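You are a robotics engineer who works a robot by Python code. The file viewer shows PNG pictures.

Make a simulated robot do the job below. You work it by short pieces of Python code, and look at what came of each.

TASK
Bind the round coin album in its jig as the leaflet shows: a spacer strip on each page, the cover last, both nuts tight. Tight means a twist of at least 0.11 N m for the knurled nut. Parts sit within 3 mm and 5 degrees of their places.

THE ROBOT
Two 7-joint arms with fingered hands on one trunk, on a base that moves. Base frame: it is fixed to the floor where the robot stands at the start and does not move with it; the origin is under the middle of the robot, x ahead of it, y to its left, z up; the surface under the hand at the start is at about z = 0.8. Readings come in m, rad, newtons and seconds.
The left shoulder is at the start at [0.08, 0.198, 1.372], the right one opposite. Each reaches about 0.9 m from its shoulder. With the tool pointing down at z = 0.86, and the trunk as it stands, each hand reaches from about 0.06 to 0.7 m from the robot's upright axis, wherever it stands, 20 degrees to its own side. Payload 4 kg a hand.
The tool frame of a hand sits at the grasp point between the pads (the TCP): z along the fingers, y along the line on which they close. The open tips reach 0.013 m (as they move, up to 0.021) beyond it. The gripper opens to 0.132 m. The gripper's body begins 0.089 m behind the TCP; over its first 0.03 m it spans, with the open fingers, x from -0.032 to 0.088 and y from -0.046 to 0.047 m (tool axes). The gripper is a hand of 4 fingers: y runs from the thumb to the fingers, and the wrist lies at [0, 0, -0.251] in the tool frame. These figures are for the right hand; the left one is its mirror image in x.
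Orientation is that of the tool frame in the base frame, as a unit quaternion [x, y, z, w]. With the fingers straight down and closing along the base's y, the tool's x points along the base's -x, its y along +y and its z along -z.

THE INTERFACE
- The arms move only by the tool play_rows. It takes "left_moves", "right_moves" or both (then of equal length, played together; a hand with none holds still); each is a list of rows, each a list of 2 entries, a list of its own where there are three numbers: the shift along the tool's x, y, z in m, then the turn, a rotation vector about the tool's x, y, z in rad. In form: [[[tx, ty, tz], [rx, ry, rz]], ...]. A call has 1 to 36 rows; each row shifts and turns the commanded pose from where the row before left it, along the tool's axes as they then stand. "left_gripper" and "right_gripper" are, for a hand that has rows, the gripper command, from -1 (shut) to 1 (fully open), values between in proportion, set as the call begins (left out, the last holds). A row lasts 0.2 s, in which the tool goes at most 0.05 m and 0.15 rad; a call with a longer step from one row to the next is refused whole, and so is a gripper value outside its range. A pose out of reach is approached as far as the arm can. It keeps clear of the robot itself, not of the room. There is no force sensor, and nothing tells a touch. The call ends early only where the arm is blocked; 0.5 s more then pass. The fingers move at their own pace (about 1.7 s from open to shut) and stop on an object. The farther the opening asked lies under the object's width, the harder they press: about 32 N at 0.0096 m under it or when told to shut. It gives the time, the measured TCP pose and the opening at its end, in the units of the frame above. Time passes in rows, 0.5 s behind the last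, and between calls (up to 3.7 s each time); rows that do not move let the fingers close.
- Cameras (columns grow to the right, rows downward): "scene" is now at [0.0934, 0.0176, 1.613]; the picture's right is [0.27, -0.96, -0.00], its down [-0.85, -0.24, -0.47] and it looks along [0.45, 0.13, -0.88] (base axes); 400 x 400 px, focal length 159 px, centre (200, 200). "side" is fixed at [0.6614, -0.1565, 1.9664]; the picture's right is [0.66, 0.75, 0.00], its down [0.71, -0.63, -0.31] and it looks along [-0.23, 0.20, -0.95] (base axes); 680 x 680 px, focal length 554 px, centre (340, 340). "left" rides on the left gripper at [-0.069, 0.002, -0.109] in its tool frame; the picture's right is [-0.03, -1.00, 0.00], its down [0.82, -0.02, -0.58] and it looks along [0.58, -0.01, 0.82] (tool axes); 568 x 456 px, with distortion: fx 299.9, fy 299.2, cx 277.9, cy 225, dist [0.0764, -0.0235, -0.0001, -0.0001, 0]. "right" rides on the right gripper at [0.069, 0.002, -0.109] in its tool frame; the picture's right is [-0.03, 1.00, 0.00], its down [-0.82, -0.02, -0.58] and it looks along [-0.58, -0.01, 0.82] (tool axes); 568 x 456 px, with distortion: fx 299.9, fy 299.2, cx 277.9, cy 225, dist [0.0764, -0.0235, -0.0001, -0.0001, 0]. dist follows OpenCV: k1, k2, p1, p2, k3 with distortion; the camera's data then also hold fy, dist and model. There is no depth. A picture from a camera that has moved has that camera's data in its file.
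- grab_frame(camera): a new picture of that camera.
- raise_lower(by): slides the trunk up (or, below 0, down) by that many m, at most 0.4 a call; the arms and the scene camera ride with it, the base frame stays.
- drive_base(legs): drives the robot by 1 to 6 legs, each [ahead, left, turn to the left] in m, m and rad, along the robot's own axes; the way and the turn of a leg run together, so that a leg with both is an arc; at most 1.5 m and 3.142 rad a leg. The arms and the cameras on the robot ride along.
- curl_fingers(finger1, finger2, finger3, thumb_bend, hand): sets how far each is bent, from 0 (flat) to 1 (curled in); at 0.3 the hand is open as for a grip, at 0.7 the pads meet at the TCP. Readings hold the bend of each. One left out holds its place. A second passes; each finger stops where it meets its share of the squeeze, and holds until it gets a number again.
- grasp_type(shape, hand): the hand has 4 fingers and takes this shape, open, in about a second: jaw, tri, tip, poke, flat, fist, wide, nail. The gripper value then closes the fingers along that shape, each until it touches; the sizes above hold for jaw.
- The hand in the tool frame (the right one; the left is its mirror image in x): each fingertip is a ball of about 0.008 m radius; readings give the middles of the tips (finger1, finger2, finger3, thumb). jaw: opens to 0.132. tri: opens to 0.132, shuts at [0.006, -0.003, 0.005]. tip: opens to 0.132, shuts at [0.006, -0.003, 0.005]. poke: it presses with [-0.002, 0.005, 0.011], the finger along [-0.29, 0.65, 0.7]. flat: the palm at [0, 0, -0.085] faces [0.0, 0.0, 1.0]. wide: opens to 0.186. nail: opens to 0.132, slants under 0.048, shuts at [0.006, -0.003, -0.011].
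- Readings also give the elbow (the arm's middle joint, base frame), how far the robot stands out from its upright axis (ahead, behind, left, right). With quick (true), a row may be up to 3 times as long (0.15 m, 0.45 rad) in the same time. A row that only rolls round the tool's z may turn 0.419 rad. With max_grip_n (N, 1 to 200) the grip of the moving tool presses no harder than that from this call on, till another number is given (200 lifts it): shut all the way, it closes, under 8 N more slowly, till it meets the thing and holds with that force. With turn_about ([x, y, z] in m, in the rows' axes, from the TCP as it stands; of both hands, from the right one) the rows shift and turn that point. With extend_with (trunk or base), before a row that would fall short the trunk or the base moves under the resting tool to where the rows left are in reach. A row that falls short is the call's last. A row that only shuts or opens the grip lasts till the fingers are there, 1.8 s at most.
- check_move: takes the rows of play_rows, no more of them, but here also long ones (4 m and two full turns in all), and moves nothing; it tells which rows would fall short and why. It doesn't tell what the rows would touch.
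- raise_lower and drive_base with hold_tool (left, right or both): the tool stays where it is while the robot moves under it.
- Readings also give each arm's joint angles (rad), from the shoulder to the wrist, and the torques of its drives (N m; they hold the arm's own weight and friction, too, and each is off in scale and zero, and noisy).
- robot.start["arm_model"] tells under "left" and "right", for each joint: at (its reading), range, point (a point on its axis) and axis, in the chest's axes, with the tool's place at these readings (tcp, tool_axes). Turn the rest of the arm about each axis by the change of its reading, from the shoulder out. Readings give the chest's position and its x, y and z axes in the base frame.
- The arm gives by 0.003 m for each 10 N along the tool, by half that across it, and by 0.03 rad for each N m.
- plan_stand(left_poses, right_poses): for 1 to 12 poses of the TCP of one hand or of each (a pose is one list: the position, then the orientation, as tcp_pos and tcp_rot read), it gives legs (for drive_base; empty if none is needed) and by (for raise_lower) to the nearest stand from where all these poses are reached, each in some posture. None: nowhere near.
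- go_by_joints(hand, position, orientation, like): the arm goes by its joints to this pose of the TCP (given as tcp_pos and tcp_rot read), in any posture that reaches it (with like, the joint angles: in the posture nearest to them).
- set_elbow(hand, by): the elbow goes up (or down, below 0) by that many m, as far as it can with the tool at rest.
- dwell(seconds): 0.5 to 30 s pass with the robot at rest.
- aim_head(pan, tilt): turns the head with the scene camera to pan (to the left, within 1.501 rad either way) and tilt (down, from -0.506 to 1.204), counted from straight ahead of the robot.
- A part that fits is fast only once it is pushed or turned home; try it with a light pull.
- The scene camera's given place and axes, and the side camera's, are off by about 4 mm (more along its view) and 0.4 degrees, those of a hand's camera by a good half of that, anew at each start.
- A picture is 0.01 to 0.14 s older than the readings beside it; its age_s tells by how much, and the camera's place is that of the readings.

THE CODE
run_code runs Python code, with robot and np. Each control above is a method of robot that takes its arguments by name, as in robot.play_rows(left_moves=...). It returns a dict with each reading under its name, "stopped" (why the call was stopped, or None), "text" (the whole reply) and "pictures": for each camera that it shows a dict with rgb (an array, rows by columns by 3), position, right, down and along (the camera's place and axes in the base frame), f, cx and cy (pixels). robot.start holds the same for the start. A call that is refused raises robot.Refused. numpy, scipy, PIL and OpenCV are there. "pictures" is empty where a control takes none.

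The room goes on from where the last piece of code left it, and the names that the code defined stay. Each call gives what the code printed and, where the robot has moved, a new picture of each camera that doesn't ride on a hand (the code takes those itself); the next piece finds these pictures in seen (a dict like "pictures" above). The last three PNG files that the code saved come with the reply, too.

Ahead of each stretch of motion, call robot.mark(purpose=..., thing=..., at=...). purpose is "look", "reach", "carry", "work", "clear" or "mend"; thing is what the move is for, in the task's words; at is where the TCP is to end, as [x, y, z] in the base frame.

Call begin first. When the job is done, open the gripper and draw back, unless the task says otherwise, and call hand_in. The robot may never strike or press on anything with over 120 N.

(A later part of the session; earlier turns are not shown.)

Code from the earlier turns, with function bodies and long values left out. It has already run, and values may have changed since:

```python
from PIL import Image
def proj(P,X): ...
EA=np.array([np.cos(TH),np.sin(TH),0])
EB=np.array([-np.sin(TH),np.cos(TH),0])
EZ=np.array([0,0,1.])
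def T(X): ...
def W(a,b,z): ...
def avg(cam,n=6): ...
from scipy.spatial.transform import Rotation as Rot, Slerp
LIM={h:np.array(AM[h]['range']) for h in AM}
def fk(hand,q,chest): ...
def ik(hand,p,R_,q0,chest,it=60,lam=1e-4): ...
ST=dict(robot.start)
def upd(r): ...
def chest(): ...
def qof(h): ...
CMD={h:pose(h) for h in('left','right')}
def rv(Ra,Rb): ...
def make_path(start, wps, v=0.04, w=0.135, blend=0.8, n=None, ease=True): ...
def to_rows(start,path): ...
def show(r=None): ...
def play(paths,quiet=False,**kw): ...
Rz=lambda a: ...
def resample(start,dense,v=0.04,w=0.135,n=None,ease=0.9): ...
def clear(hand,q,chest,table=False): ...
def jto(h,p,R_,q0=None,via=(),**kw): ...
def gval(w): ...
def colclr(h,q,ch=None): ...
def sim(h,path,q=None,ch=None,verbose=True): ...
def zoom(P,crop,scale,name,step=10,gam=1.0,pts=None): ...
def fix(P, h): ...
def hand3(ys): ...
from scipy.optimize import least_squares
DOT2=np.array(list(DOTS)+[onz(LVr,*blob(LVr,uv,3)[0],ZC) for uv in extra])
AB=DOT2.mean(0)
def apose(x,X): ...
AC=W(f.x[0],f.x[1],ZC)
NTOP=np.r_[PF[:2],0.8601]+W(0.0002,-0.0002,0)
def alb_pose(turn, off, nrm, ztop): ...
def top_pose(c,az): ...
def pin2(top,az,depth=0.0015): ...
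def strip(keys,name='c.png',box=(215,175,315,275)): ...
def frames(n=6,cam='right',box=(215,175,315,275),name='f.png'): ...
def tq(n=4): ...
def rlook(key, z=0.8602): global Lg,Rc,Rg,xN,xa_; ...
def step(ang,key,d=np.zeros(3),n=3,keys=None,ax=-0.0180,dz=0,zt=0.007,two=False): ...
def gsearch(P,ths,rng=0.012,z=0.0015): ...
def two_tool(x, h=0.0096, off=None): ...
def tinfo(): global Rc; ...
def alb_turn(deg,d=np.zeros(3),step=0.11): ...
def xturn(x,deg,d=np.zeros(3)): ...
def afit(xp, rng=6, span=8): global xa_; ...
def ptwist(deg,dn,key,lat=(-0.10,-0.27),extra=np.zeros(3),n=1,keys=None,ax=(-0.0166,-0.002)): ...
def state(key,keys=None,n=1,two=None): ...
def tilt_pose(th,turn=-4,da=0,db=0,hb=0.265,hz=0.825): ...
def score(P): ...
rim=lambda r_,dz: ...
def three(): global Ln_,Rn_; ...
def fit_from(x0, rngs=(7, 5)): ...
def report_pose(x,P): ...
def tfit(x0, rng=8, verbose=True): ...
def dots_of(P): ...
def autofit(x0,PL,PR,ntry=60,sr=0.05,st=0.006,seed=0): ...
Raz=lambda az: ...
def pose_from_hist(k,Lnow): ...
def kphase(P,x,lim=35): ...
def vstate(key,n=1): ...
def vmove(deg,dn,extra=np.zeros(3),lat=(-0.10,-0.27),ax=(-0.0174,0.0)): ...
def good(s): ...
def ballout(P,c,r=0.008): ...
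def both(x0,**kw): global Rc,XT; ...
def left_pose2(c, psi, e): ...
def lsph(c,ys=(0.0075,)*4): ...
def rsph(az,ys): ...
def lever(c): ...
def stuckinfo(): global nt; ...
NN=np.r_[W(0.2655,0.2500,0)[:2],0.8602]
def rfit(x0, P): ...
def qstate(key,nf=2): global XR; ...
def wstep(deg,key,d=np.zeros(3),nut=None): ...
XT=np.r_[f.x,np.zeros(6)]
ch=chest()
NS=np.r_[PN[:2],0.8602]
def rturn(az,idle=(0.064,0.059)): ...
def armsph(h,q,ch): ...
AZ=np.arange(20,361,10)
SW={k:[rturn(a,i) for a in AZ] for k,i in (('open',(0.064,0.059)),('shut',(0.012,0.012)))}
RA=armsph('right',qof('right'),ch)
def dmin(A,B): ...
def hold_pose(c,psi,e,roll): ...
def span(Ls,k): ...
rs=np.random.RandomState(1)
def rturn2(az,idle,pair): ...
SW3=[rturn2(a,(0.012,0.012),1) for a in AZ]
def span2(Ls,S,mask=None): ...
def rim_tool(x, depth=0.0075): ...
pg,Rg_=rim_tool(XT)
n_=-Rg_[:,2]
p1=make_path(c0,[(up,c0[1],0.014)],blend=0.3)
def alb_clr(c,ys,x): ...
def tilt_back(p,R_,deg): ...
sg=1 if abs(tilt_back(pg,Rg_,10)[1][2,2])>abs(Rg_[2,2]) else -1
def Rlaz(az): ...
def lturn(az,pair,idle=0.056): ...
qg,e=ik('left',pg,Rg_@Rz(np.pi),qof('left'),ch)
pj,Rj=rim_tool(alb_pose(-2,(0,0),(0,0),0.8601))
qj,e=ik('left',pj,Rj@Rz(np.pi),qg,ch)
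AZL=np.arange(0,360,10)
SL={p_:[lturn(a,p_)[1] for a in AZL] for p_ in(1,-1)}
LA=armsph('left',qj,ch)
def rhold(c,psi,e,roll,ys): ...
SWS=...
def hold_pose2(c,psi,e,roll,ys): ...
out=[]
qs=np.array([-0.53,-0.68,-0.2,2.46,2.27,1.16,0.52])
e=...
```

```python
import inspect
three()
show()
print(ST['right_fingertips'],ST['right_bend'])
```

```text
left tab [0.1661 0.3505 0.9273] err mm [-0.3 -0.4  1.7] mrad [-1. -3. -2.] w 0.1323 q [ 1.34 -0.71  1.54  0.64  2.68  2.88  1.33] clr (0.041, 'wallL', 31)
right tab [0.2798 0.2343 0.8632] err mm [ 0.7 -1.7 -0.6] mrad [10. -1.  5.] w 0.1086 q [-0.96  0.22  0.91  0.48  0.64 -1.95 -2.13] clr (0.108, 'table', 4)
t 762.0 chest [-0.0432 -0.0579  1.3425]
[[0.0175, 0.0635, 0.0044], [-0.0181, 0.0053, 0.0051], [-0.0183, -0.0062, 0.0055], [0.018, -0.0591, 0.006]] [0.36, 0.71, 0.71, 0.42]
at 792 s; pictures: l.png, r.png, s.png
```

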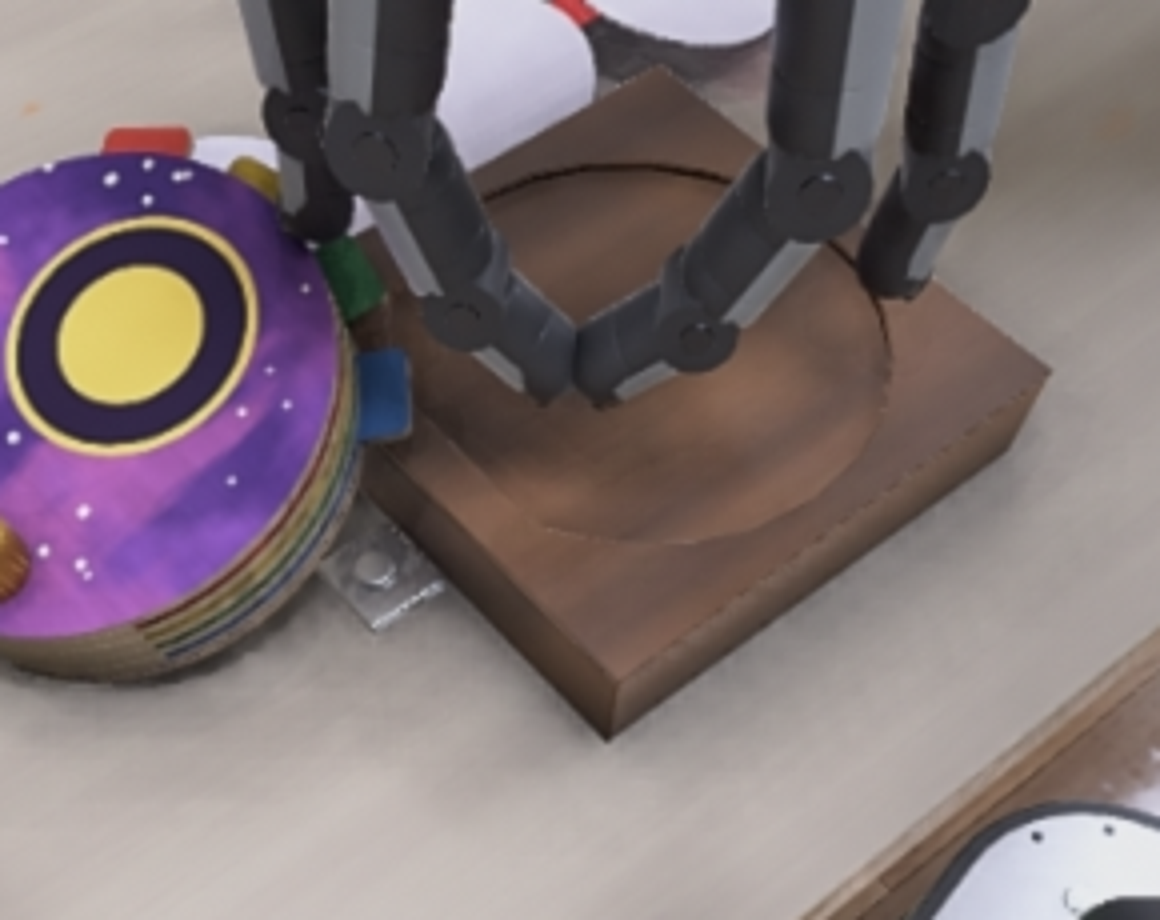

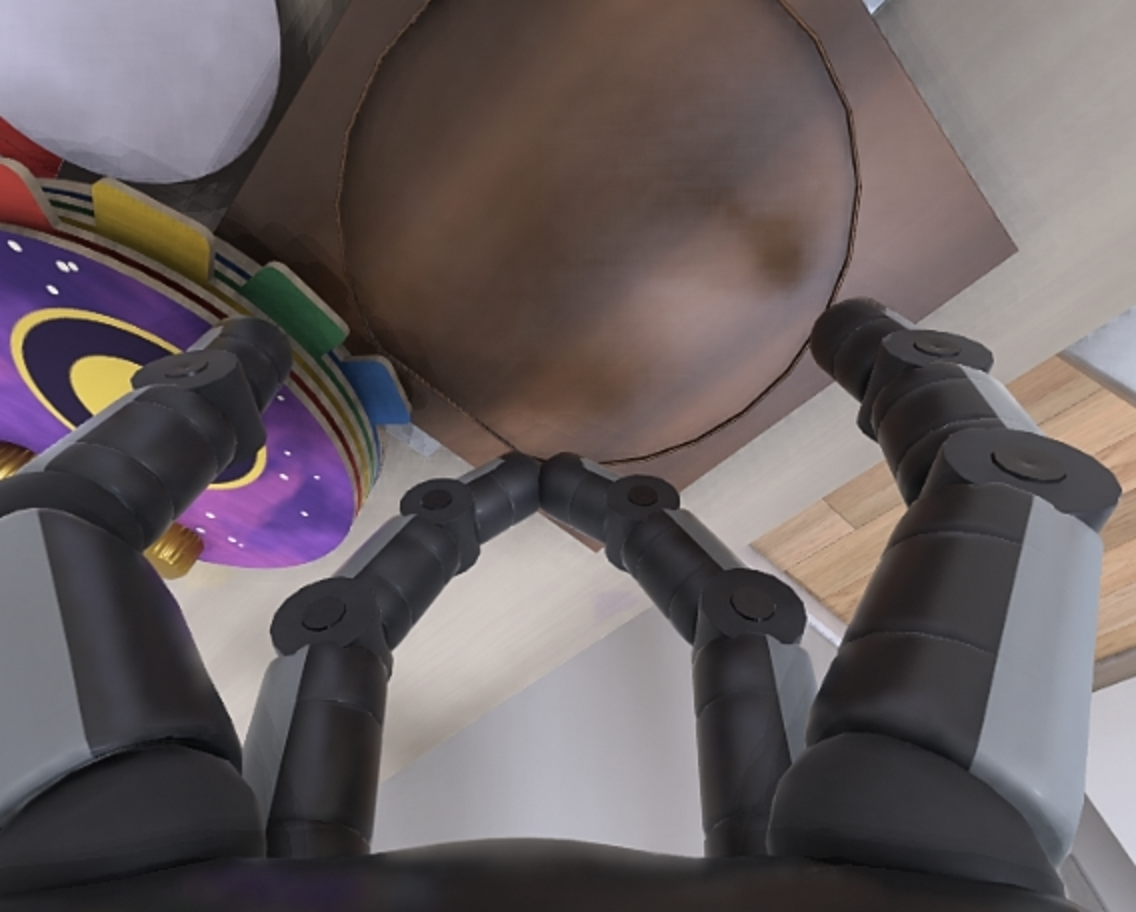

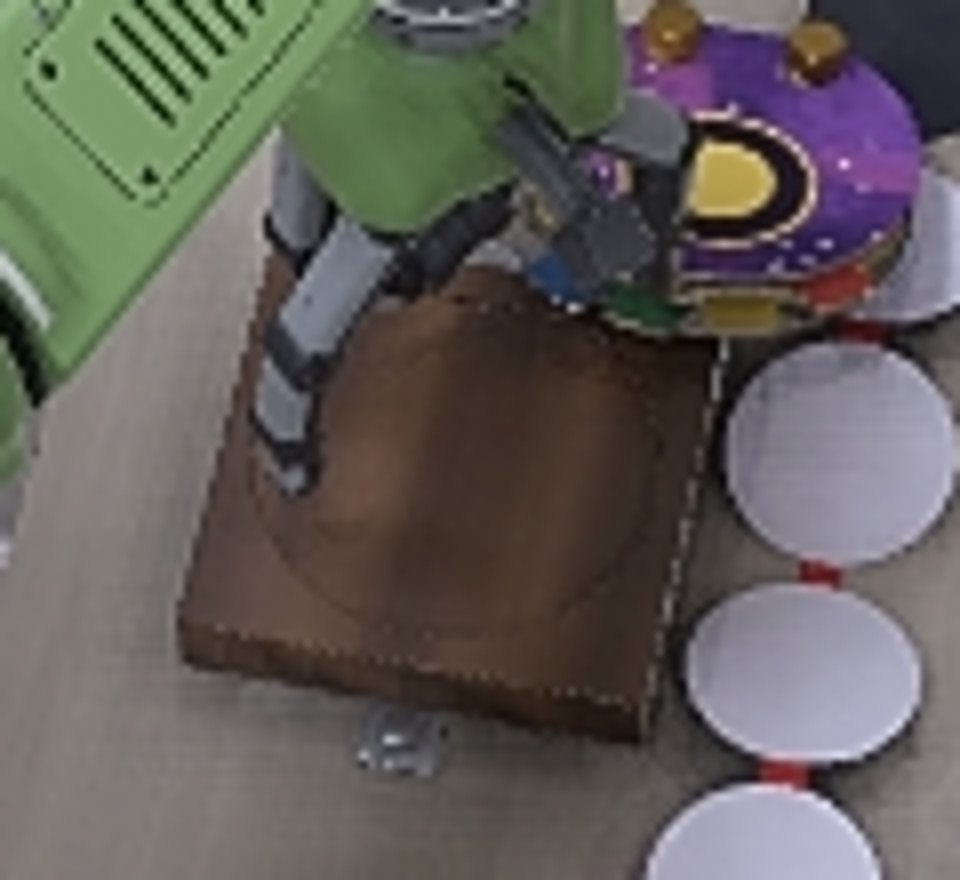

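```python
pg,Rg_=rim_tool(XT);RL=Rg_@Rz(np.pi);nA=Rot.from_rotvec(XT[:3]).apply(EZ)
print('grip',T(pg),'normal',T(nA),'x',T(RL[:,0]),'y',T(RL[:,1]))
for az in (300,316,330):
    for c in ((0.33,0.05,0.96),(0.30,0.03,0.95),(0.28,0.02,0.94)):
        R_=top_pose(np.zeros(3),az)[1];pa=make_path(p1[-1],[(W(0.29,0.20,0.92),p1[-1][1]),(W(*c),R_)]);print(az,c,end=' ');sim('right',p1+pa)
```

```text
grip [0.3439 0.3252 0.8367] normal [0.0047 0.2603 0.9655] x [-0.0232  0.9653 -0.2602] y [ 0.9997  0.0211 -0.0106]
300 (0.33, 0.05, 0.96) right rows 12 worst (0.069, 'circ', 5, 11) col 0.065 10 ikerr 0.0001 q [-0.63 -0.53  1.63  0.78  0.91 -2.39 -1.92]
300 (0.3, 0.03, 0.95) right rows 12 worst (0.045, 'circ', 5, 11) col 0.067 6 ikerr 0.0001 q [-0.66 -0.71  1.64  0.95  0.91 -2.4  -1.89]
300 (0.28, 0.02, 0.94) right rows 13 worst (0.035, 'circ', 5, 12) col 0.068 6 ikerr 0.0001 q [-0.69 -0.82  1.64  1.04  0.88 -2.36 -1.89]
316 (0.33, 0.05, 0.96) right rows 12 worst (0.086, 'circ', 5, 11) col 0.064 10 ikerr 0.0001 q [-0.63 -0.52  1.59  0.82  0.93 -2.43 -2.17]
316 (0.3, 0.03, 0.95) right rows 12 worst (0.059, 'circ', 5, 11) col 0.067 6 ikerr 0.0001 q [-0.66 -0.71  1.63  0.96  0.91 -2.4  -2.17]
316 (0.28, 0.02, 0.94) right rows 13 worst (0.047, 'circ', 5, 12) col 0.068 6 ikerr 0.0001 q [-0.69 -0.82  1.63  1.05  0.89 -2.37 -2.16]
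330 (0.33, 0.05, 0.96) right rows 12 worst (0.094, 'circ', 23, 11) col 0.064 10 ikerr 0.0001 q [-0.63 -0.5   1.56  0.86  0.95 -2.46 -2.39]
330 (0.3, 0.03, 0.95) right rows 12 worst (0.074, 'circ', 22, 11) col 0.067 6 ikerr 0.0001 q [-0.66 -0.69  1.6   0.99  0.94 -2.43 -2.39]
330 (0.28, 0.02, 0.94) right rows 13 worst (0.062, 'circ', 5, 12) col 0.068 6 ikerr 0.0001 q [-0.69 -0.79  1.59  1.08  0.91 -2.4  -2.39]
at 792 s; pictures: none, as the robot has not moved
```

```python
def allsph(h,q,ys=(0.074,)*4,ch=None):
    ch=ch or chest();p,R_,_,_=fk(h,q,ch);Pn,rr=hand3(ys);Pn=Pn*([-1,1,1] if h=='left' else 1);A=armsph(h,q,ch)
    return np.vstack([p+Pn@R_.T,A[0]]),np.r_[rr,A[1]]
RW=(W(0.32,0.04,0.95),top_pose(np.zeros(3),316)[1])
paR=make_path(p1[-1],[(W(0.285,0.20,0.915),p1[-1][1]),RW]);qRW=sim('right',p1+paR)[0]
hov=(pg+nA*0.045,RL)
paL,qh=jto('left',*hov);print(len(paL));qh=sim('left',paL)[0]
qg=sim('left',[(pg,RL)],qh)[0]
XS=alb_pose(-2,(0,0),(0,0),0.8601);ps,Rs_=rim_tool(XS);RS=Rs_@Rz(np.pi)
pc=make_path((pg,RL),[(pg+EZ*0.035,RL),(ps+EZ*0.03,RS),(ps,RS)]);qs,_,cc=sim('left',pc,qg);print(cc)
for nm,q in(('hover',qh),('grip',qg),('seat',qs)): print(nm,'to right arm',round(dmin(allsph('left',q),allsph('right',qRW)),3))
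print([np.round(T(p),3).tolist() for p,_ in paL])
# timing when both move together
qL=qof('left');qR=qof('right');N=max(len(paL),len(paR))
for lag in (0,2,3):
    qL=qof('left');qR=ik('right',*p1[-1],qof('right'),chest())[0];ds=[]
    PL_=[CMD['left']]*lag+paL
    for i in range(max(len(PL_),len(paR))):
        qL=ik('left',*PL_[min(i,len(PL_)-1)],qL,chest())[0];qR=ik('right',*paR[min(i,len(paR)-1)],qR,chest())[0];ds.append(round(dmin(allsph('left',qL),allsph('right',qR)),3))
    print(lag,ds)
```

```text
right rows 12 worst (0.074, 'circ', 5, 11) col 0.067 6 ikerr 0.0001 q [-0.64 -0.59  1.59  0.88  0.91 -2.4  -2.19]
11
left rows 11 worst (0.029, 'wallL', 31, 3) col 0.002 4 ikerr 0.0002 q [ 0.41 -0.22  1.22  0.7   2.48  2.36  1.71]
left rows 1 worst (0.077, 'table', 4, 0) col 0.035 0 ikerr 0.0000 q [ 0.39 -0.21  1.09  0.74  2.57  2.22  1.81]
left rows 8 worst (0.084, 'table', 4, 0) col -0.008 3 ikerr 0.0001 q [-0.01 -0.77  1.24  1.24  2.41  2.13  2.18]
[np.float64(0.033), np.float64(0.025), np.float64(0.007), np.float64(-0.008), np.float64(-0.005), np.float64(0.005), np.float64(0.008), np.float64(0.009)]
hover to right arm 0.163
grip to right arm 0.147
seat to right arm 0.047
[[0.169, 0.351, 0.923], [0.175, 0.35, 0.916], [0.187, 0.349, 0.905], [0.201, 0.35, 0.896], [0.218, 0.351, 0.888], [0.238, 0.352, 0.882], [0.261, 0.352, 0.878], [0.288, 0.35, 0.876], [0.317, 0.344, 0.877], [0.337, 0.339, 0.879], [0.344, 0.337, 0.88]]
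0 [np.float64(0.062), np.float64(0.076), np.float64(0.098), np.float64(0.124), np.float64(0.149), np.float64(0.169), np.float64(0.186), np.float64(0.194), np.float64(0.18), np.float64(0.168), np.float64(0.163)]
2 [np.float64(0.06), np.float64(0.067), np.float64(0.081), np.float64(0.102), np.float64(0.127), np.float64(0.15), np.float64(0.168), np.float64(0.18), np.float64(0.188), np.float64(0.194), np.float64(0.18), np.float64(0.168), np.float64(0.163)]
3 [np.float64(0.06), np.float64(0.067), np.float64(0.079), np.float64(0.096), np.float64(0.116), np.float64(0.139), np.float64(0.157), np.float64(0.17), np.float64(0.18), np.float64(0.188), np.float64(0.194), np.float64(0.18), np.float64(0.168), np.float64(0.163)]
at 792 s; pictures: none, as the robot has not moved
```

```python
def alb_clrL(c,ys,x):
    Pn,rr=hand3(ys);X=c[0]+(Pn*[-1,1,1])@c[1].T;Y=T(AB+Rot.from_rotvec(x[:3]).inv().apply(X-AB-x[3:6])-AC);r=np.hypot(Y[:,0],Y[:,1]);tab=(Y[:,1]<-0.035)&(Y[:,2]<-0.002)
    d=np.hypot(np.maximum(r-0.060-0.012*tab,0),np.maximum(Y[:,2],0))-rr
    dn=[np.hypot(np.maximum(np.hypot(Y[:,0]-a,Y[:,1]-0.0395)-0.009,0),np.maximum(Y[:,2]-0.0114,0))-rr for a in(-0.022,0.022)]
    return round(1000*min(d.min(),dn[0].min(),dn[1].min()),1)
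N=len(paL);arch=np.sin(np.pi*(np.arange(1,N+1)/N)**1.3)
paL2=[(p+EZ*0.022*s+EA*0.015*s,R_) for (p,R_),s in zip(paL,arch)]
paL2=resample(CMD['left'],paL2)
print([alb_clrL(c,(0.074,)*4,XT) for c in paL2]);print(np.round(sim('left',paL2)[2],3))
print(robot.check_move(left_moves=to_rows(CMD['left'],paL2+[(pg,RL)]))['text'])
print(robot.check_move(left_moves=to_rows(CMD['left'],paL2+[(pg,RL)]+pc))['text'])
print(robot.check_move(right_moves=to_rows(CMD['right'],p1+paR))['text'])
print([alb_clr(c,(0.0635,0.006,0.006,0.059),XT) for c in p1],[alb_clr(c,(0.074,)*4,XT) for c in paR])
```

```text
[np.float64(112.9), np.float64(102.0), np.float64(85.6), np.float64(67.6), np.float64(52.1), np.float64(43.0), np.float64(40.7), np.float64(34.7), np.float64(38.7), np.float64(38.7), np.float64(32.6)]
left rows 11 worst (0.029, 'wallL', 31, 3) col 0.001 4 ikerr 0.0001 q [ 0.41 -0.22  1.22  0.7   2.48  2.36  1.71]
[0.021 0.015 0.008 0.003 0.001 0.004 0.011 0.02  0.029 0.033 0.032]
every row is in reach
left fingertips at the last pose, as now bent (base frame): [[0.15, 0.498, 0.837], [0.129, 0.525, 0.828], [0.012, 0.434, 0.829], [0.034, 0.406, 0.838]]
left hand would fall short: row 15, 16, 17, 18, 19 (row 15: the arm would meet the other arm; short by 0.011 m and 0.017 rad; no clear posture reaches the last pose from here; it does with the base -0.1 m ahead and 0.0 to the left and the trunk moved by -0.15; it does with the tool turned by [-0.087, -0.524, 0.0] rad about the base axes; with extend_with the robot looks for a place from which the rows are in reach)
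left fingertips at the last pose, as now bent (base frame): [[0.175, 0.369, 0.843], [0.155, 0.398, 0.843], [0.034, 0.313, 0.842], [0.054, 0.284, 0.842]]
every row is in reach
right fingertips at the last pose, as now bent (base frame): [[0.242, 0.157, 0.942], [0.214, 0.22, 0.942], [0.216, 0.231, 0.943], [0.258, 0.279, 0.943]]
[np.float64(1.3), np.float64(11.5), np.float64(21.9), np.float64(26.6)] [np.float64(29.4), np.float64(40.4), np.float64(57.5), np.float64(84.4), np.float64(116.6), np.float64(149.0), np.float64(170.9), np.float64(177.8)]
at 796 s; pictures: scene, side
```

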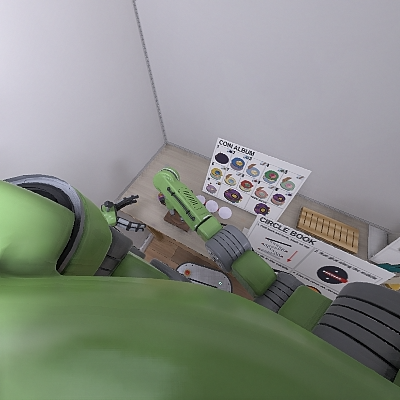

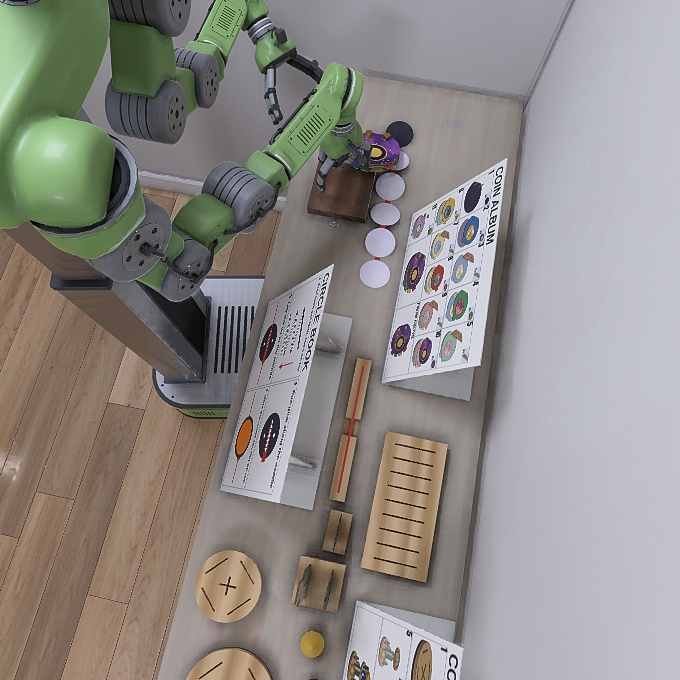

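```python
robot.mark(purpose='mend',thing='coin album (right hand out of the way)',at=[float(v) for v in p1[-1][0]])
r=play({'right':p1},quiet=True)
assert not r['stopped']
robot.mark(purpose='mend',thing='coin album (left hand reaches for it)',at=[float(v) for v in hov[0]])
r=play({'right':paR,'left':paL2},right_gripper=gval(0.11),left_gripper=1.0)
Ln_=fix(avg('left',3),'left');Rn_=fix(avg('right',3),'right')
Image.fromarray(Ln_['rgb']).resize((1136,912),Image.BICUBIC).save('l.png');Image.fromarray(Rn_['rgb']).resize((1136,912),Image.BICUBIC).save('r.png')
print(ST['left_fingertips'],ST['right_fingertips'])
```

```text
left tab [0.3447 0.3366 0.8813] err mm [ 0.6 -0.3  1.1] mrad [-4. -6. -2.] w 0.1323 q [ 0.42 -0.23  1.23  0.7   2.48  2.36  1.71] clr (0.121, 'table', 4)
right tab [0.3185 0.038  0.9472] err mm [-1.5 -2.  -2.8] mrad [12.  5. 12.] w 0.1093 q [-0.65 -0.62  1.58  0.93  0.9  -2.4  -2.18] clr (0.069, 'circ', 5)
t 799.9 chest [-0.0422 -0.0589  1.3424]
[[-0.0174, 0.0739, 0.0046], [0.0176, 0.0737, 0.005], [0.0174, -0.074, 0.0051], [-0.018, -0.0731, 0.0049]] [[0.018, 0.0623, 0.0058], [-0.0181, 0.0631, 0.0064], [-0.018, -0.0632, 0.005], [0.0178, -0.0629, 0.0048]]
at 800 s; pictures: scene, side, l.png, r.png
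```

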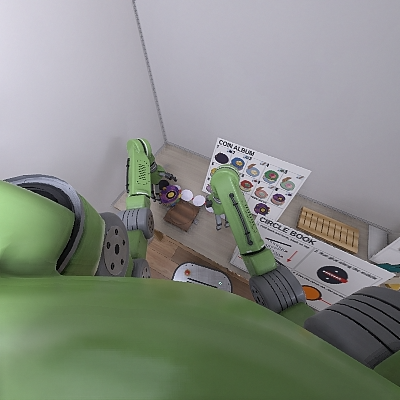

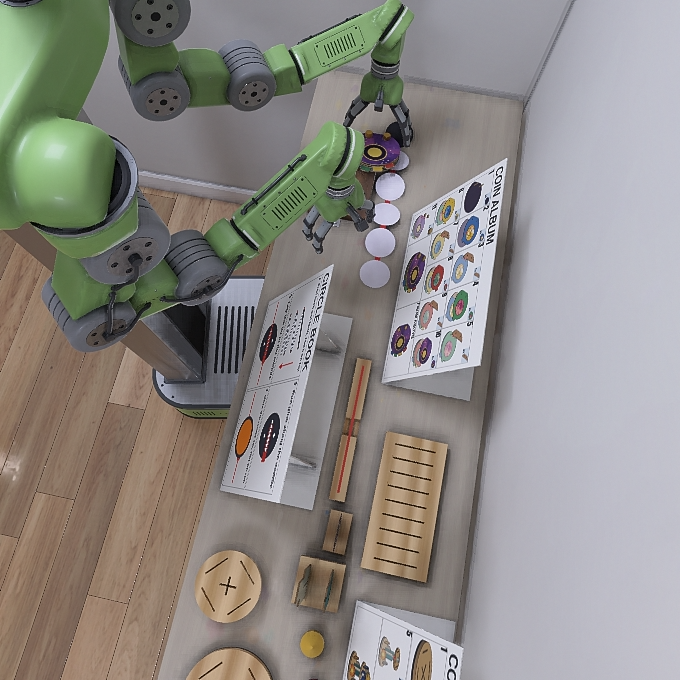

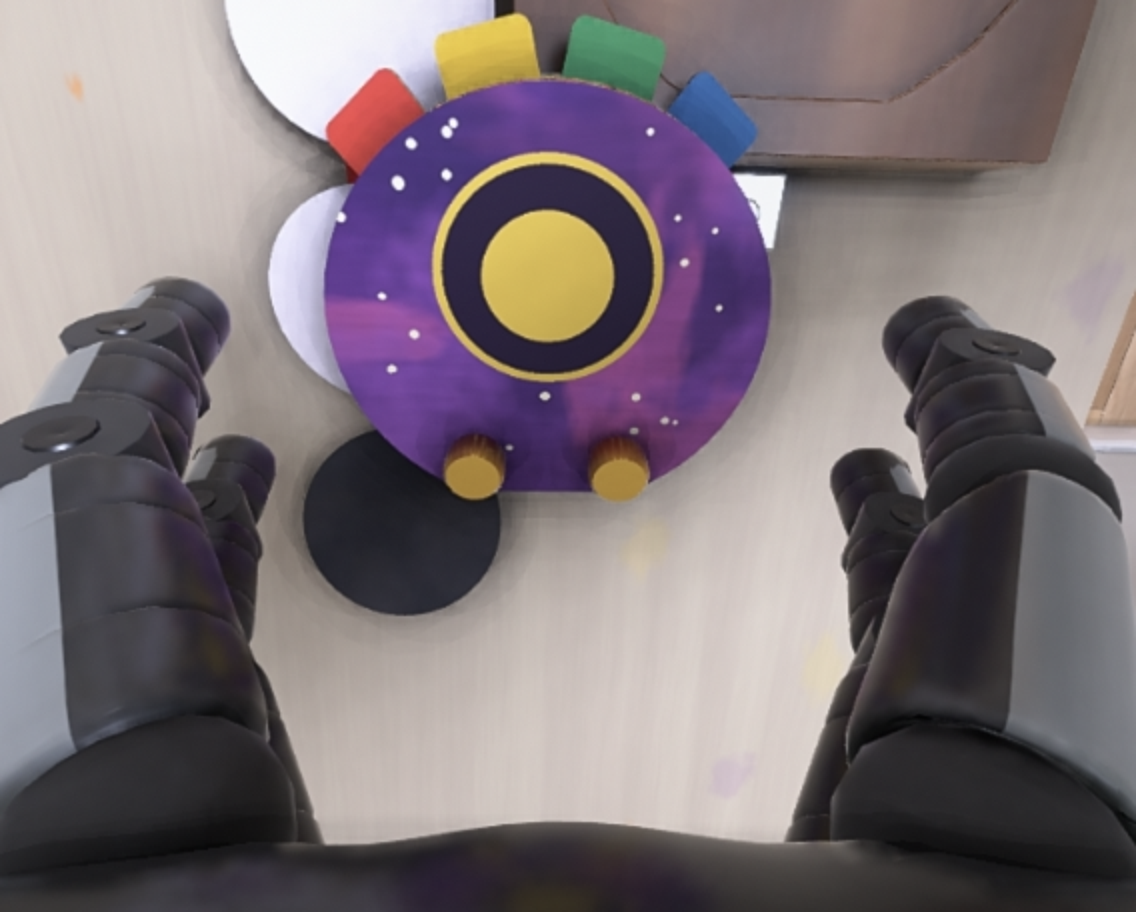

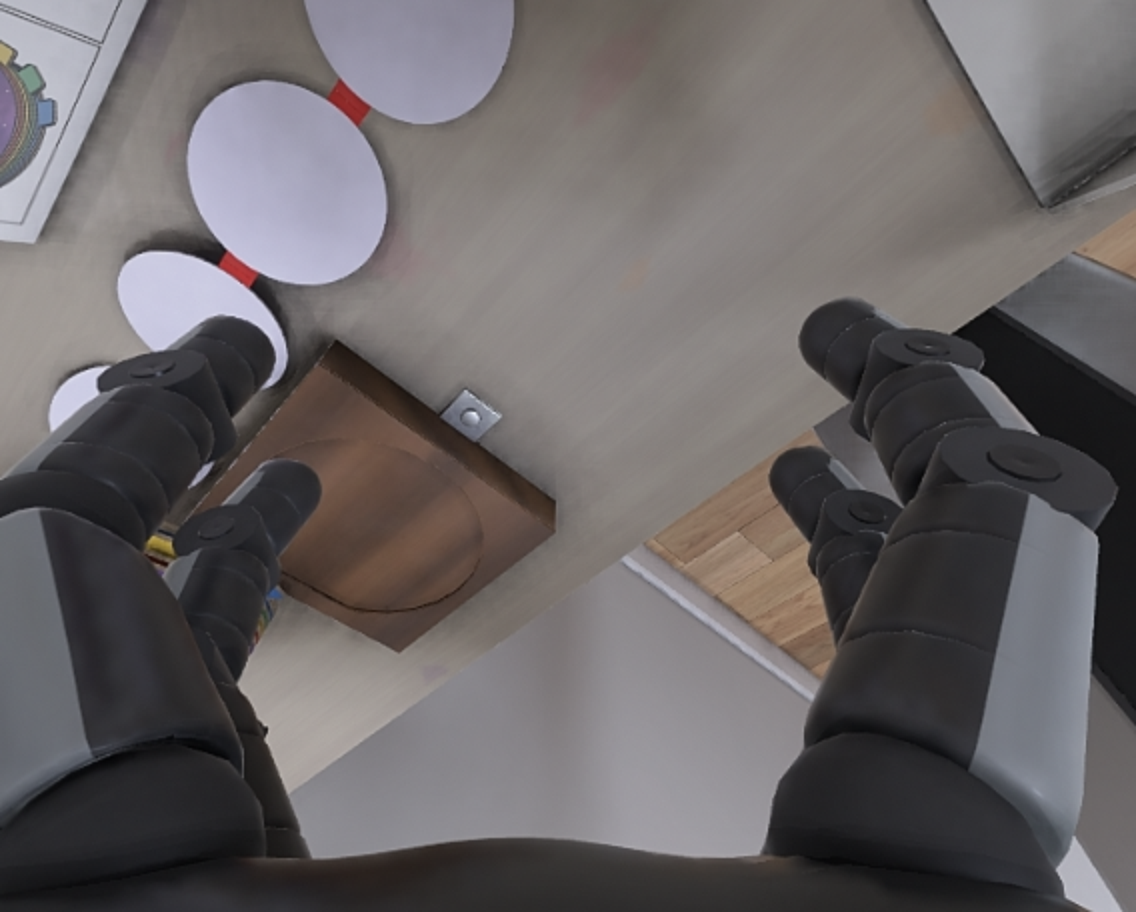

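```python
XL,n=rfit(XT,Ln_);print(n)
def ptxt(x):
    Ra=Rot.from_rotvec(x[:3]).as_matrix();print('centre',np.round(T(apose(x,AC)),4),'normal',np.round(1000*T(Ra@EZ)[:2]),'turn %.1f'%np.degrees(np.arctan2((Ra@EA)@EB,(Ra@EA)@EA)))
def lfit(x0,P,tol=1.5):
    D=dots_of(P);x=np.r_[x0[:6],np.zeros(6)]
    uv=proj(P,apose(x,DOT2));dd=np.linalg.norm(uv[:,None]-D[None],axis=2);o={i:D[dd[i].argmin()] for i in range(len(uv)) if dd[i].min()<tol}
    f=least_squares(lambda y:((proj(P,apose(y,DOT2[list(o)]))-np.array(list(o.values())))/0.3).ravel(),x[:6],x_scale=0.001,loss='soft_l1');x[:6]=f.x
    print('dots',len(o),'rms %.2f'%(0.3*np.sqrt(np.mean(f.fun**2))));return x
XL=lfit(XL,Ln_);ptxt(XT);ptxt(XL)
a_=np.radians(np.arange(0,360,5));rim=AC+0.06*(np.cos(a_)[:,None]*EA+np.sin(a_)[:,None]*EB)
pts=np.vstack([proj(Ln_,apose(XL,rim)),proj(Ln_,apose(XL,DOT2))]+[proj(Ln_,apose(XL,c+0.009*(np.cos(a_[::4])[:,None]*EA+np.sin(a_[::4])[:,None]*EB))) for c in(NN,NTOP)])
zoom(Ln_,(110,0,420,320),4,'l.png',pts=pts)
S=avg('side',3);zoom(S,(330,110,430,300),6,'s.png')
zoom(Rn_,(0,0,280,300),4,'r.png')
```

```text
16
dots 16 rms 0.25
centre [0.3439 0.3258 0.8392] normal [  5. 260.] turn 1.2
centre [0.3452 0.3249 0.8381] normal [  5. 256.] turn 1.2
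at 800 s; pictures: l.png, s.png, r.png
```

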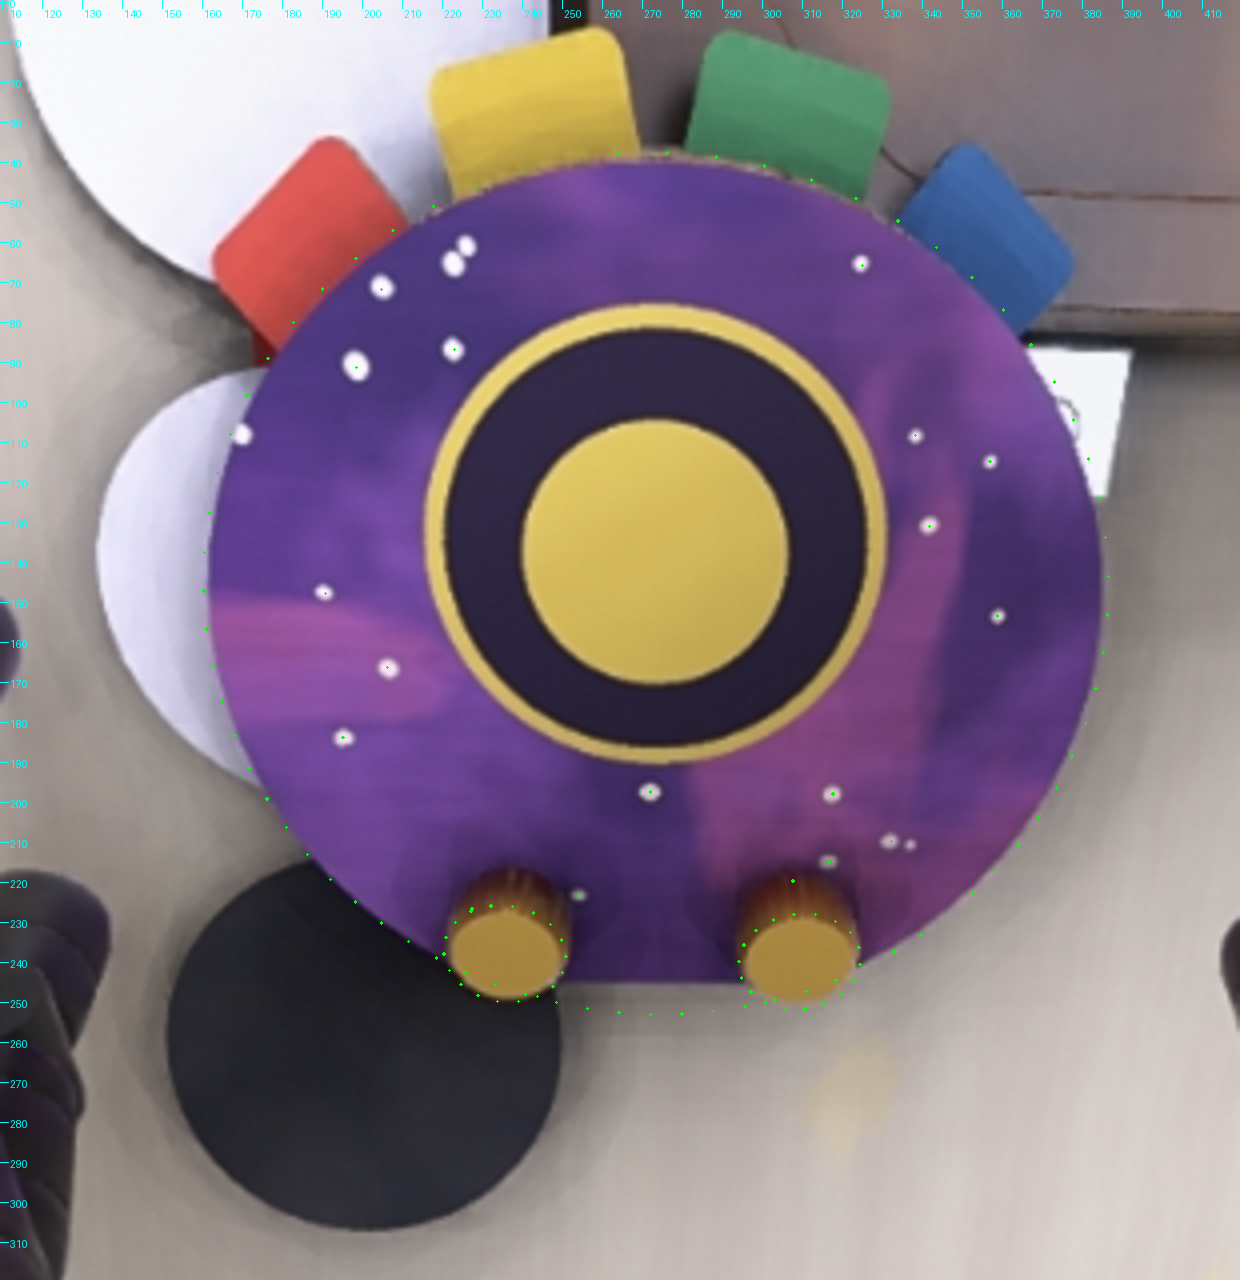

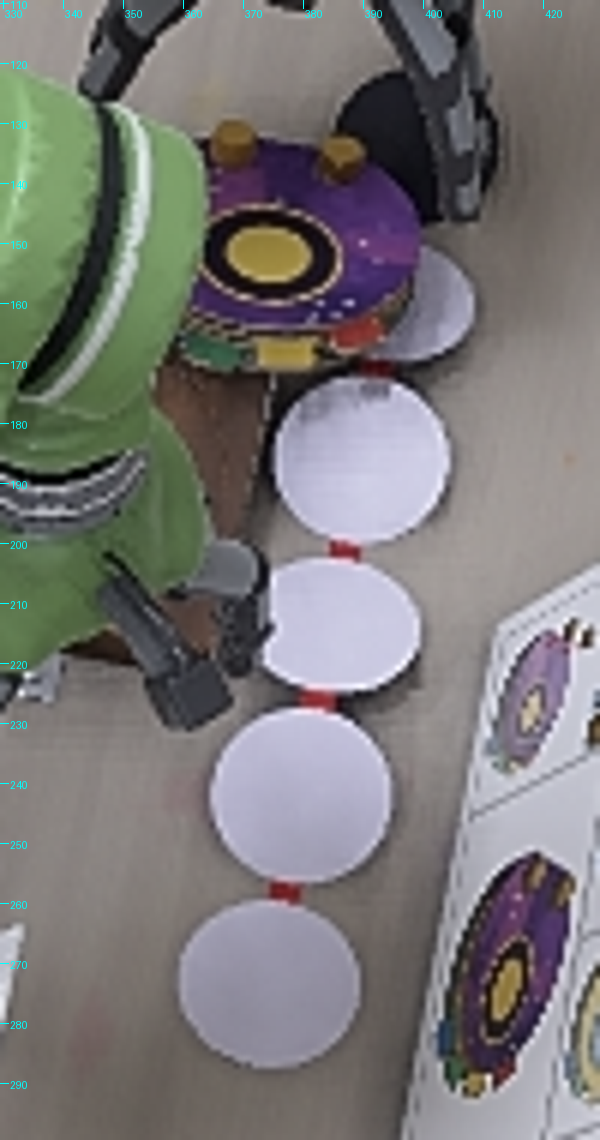

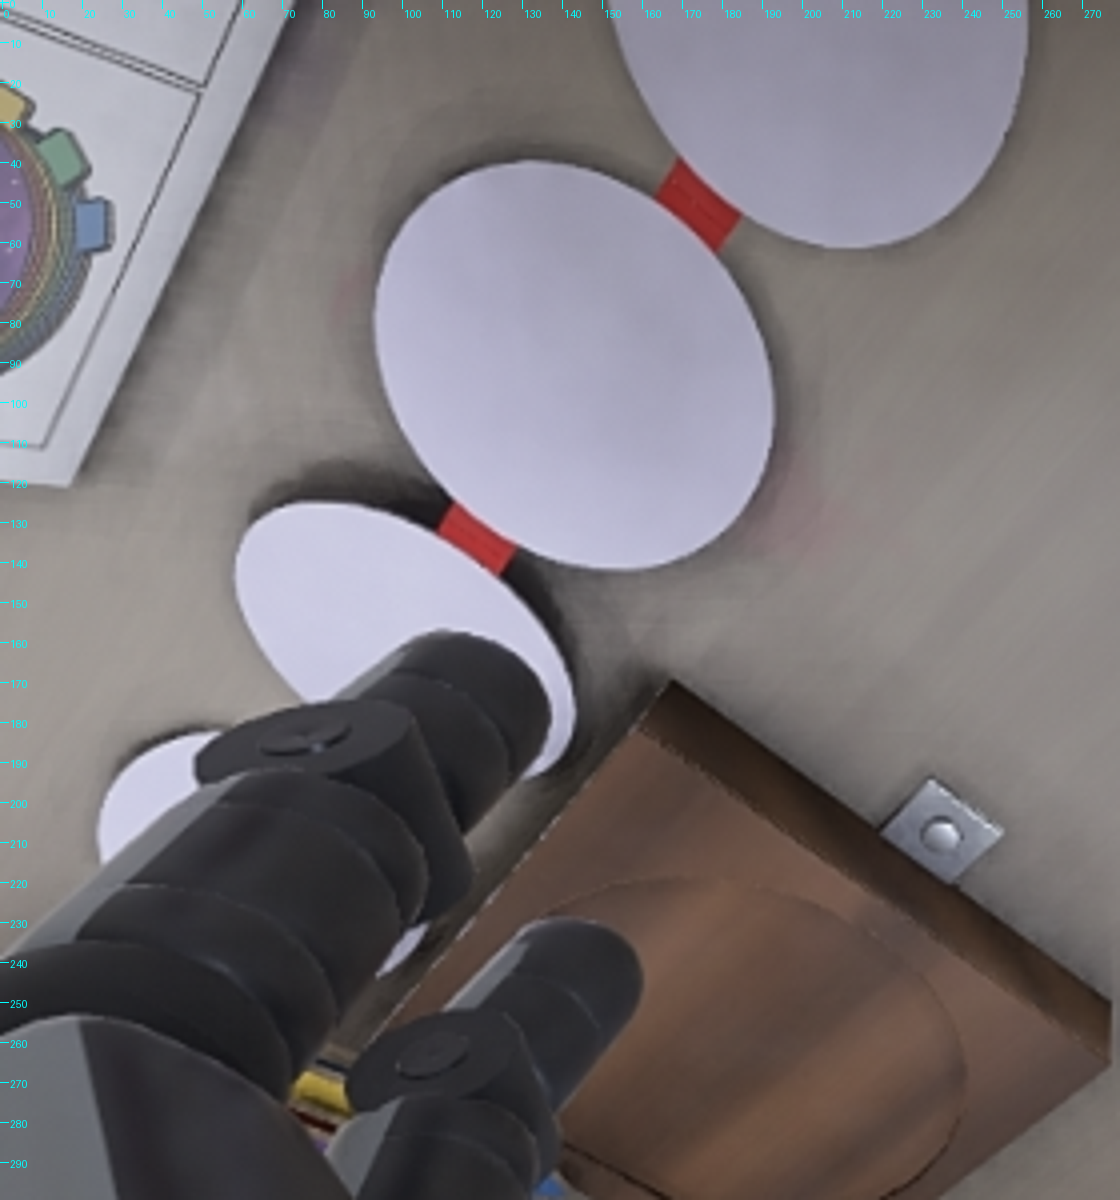

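```python
pg,Rg_=rim_tool(XL);RL=Rg_@Rz(np.pi);offL=Ln_['toolp']-CMD['left'][0];print(T(offL),rv(CMD['left'][1],Ln_['toolR']))
pa=make_path(CMD['left'],[(pg-offL,RL,0.016)]);print(len(pa),[alb_clrL((c[0]+offL,c[1]),(0.074,)*4,XL) for c in pa])
robot.mark(purpose='mend',thing='coin album (grip across its rim)',at=[float(v) for v in pg])
r=play({'left':pa},quiet=True);assert not r['stopped']
r=play({'left':[CMD['left']]},left_gripper=gval(0.104),max_grip_n=16)
Ln_=fix(avg('left',3),'left');XG,n=rfit(XL,Ln_);XG=lfit(XG,Ln_);ptxt(XG)
print('centre in tool',np.round(1000*(apose(XG,AC)-Ln_['toolp'])@Ln_['toolR'],1),np.round(1000*np.array(ST['left_fingertips']),1))
Image.fromarray(Ln_['rgb']).resize((1136,912),Image.BICUBIC).save('l.png')
```

```text
[-0.001  -0.0018  0.0006] [-0.0011 -0.004  -0.0009]
6 [np.float64(30.5), np.float64(23.4), np.float64(13.4), np.float64(7.8), np.float64(7.5), np.float64(7.5)]
left tab [0.3475 0.3278 0.8451] err mm [ 1.3  1.8 10. ] mrad [-5. -7. -2.] w 0.0766 q [ 0.4  -0.19  1.11  0.73  2.56  2.24  1.79] clr (0.086, 'table', 4)
right tab [0.3179 0.0372 0.9481] err mm [-2.1 -2.8 -1.9] mrad [14.  7. 12.] w 0.1093 q [-0.64 -0.62  1.57  0.93  0.9  -2.39 -2.18] clr (0.068, 'circ', 5)
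t 802.7 chest [-0.0432 -0.0597  1.3422]
dots 11 rms 0.40
centre [0.3463 0.3217 0.8369] normal [  2. 256.] turn 2.5
centre in tool [-3.3 -1.7  9.2] [[-18.1  40.    5.2]
 [ 18.7  36.1   5.7]
 [ 17.9 -38.6   5.6]
 [-19.4 -50.    5.7]]
at 803 s; pictures: scene, side, l.png
```

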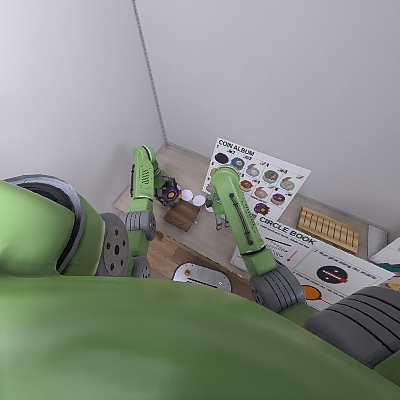

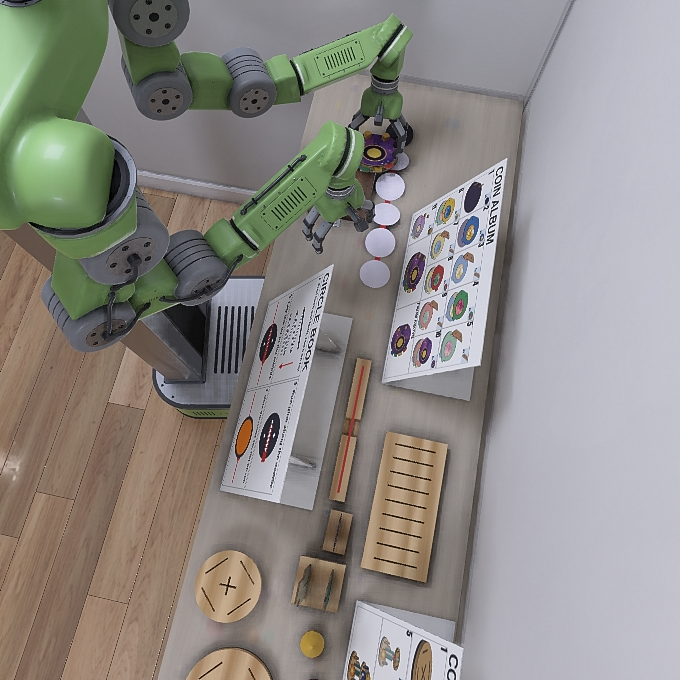

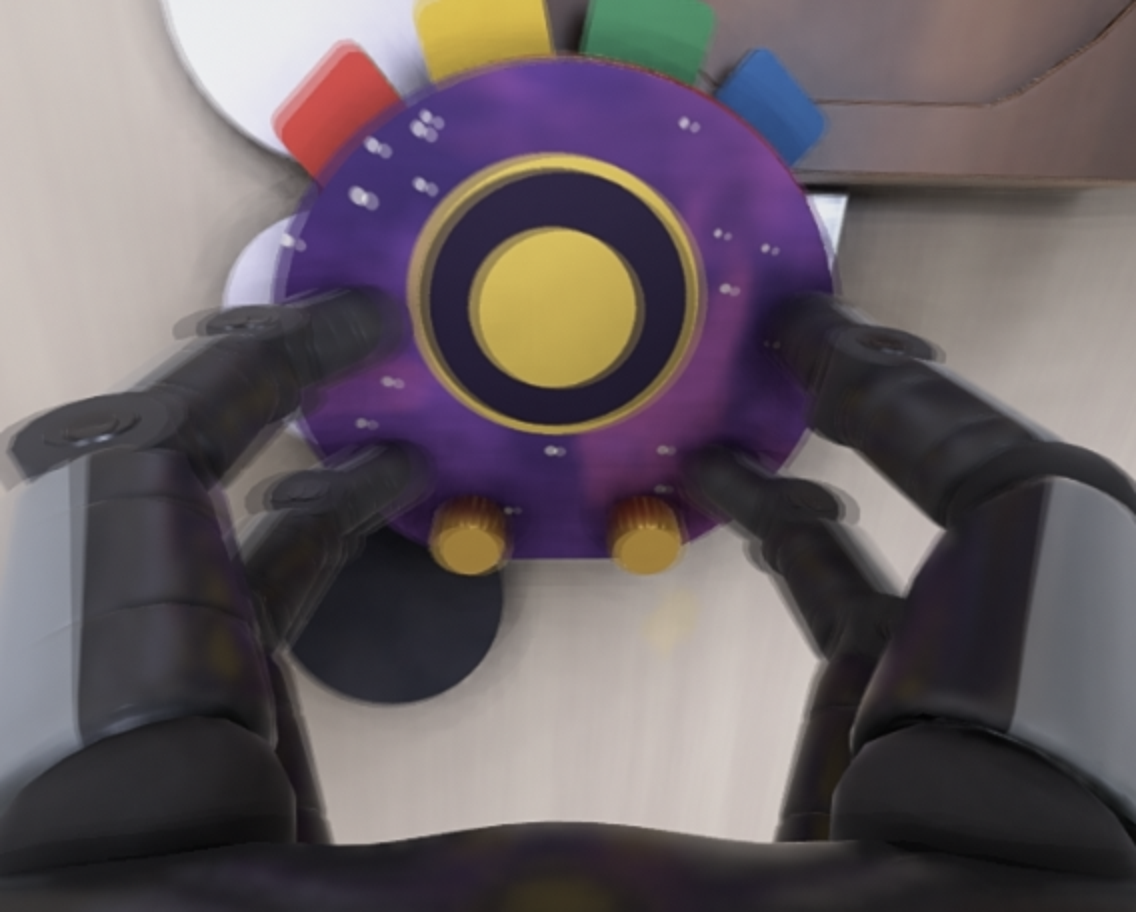

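```python
r=upd(robot.grab_frame(camera='left'));print(r.keys())
P1=fix(r['pictures']['left'],'left');r2=robot.grab_frame(camera='left');P2=fix(r2['pictures']['left'],'left')
print(T(P1['toolp']),T(P2['toolp']),T(CMD['left'][0]))
XG,n=rfit(XG,P2);XG=lfit(XG,P2);ptxt(XG);print('centre in tool',np.round(1000*(apose(XG,AC)-P2['toolp'])@P2['toolR'],1))
Image.fromarray(P2['rgb']).resize((1136,912),Image.BICUBIC).save('l.png')
Rn_=fix(avg('right',2),'right');zoom(Rn_,(0,180,200,380),5,'r.png')
S=avg('side',2);zoom(S,(335,95,435,195),10,'s.png');print(r['text'])
```

```text
dict_keys(['stopped', 'text', 'taken', 'pictures'])
[0.3458 0.3262 0.8402] [0.3459 0.3259 0.84  ] [0.3462 0.326  0.8351]
dots 3 rms 0.00
centre [0.3384 0.3262 0.8395] normal [ 58. 260.] turn 10.1
centre in tool [ 0.6 -7.5  0.5]
taken
at 809 s; pictures: l.png, r.png, s.png
```

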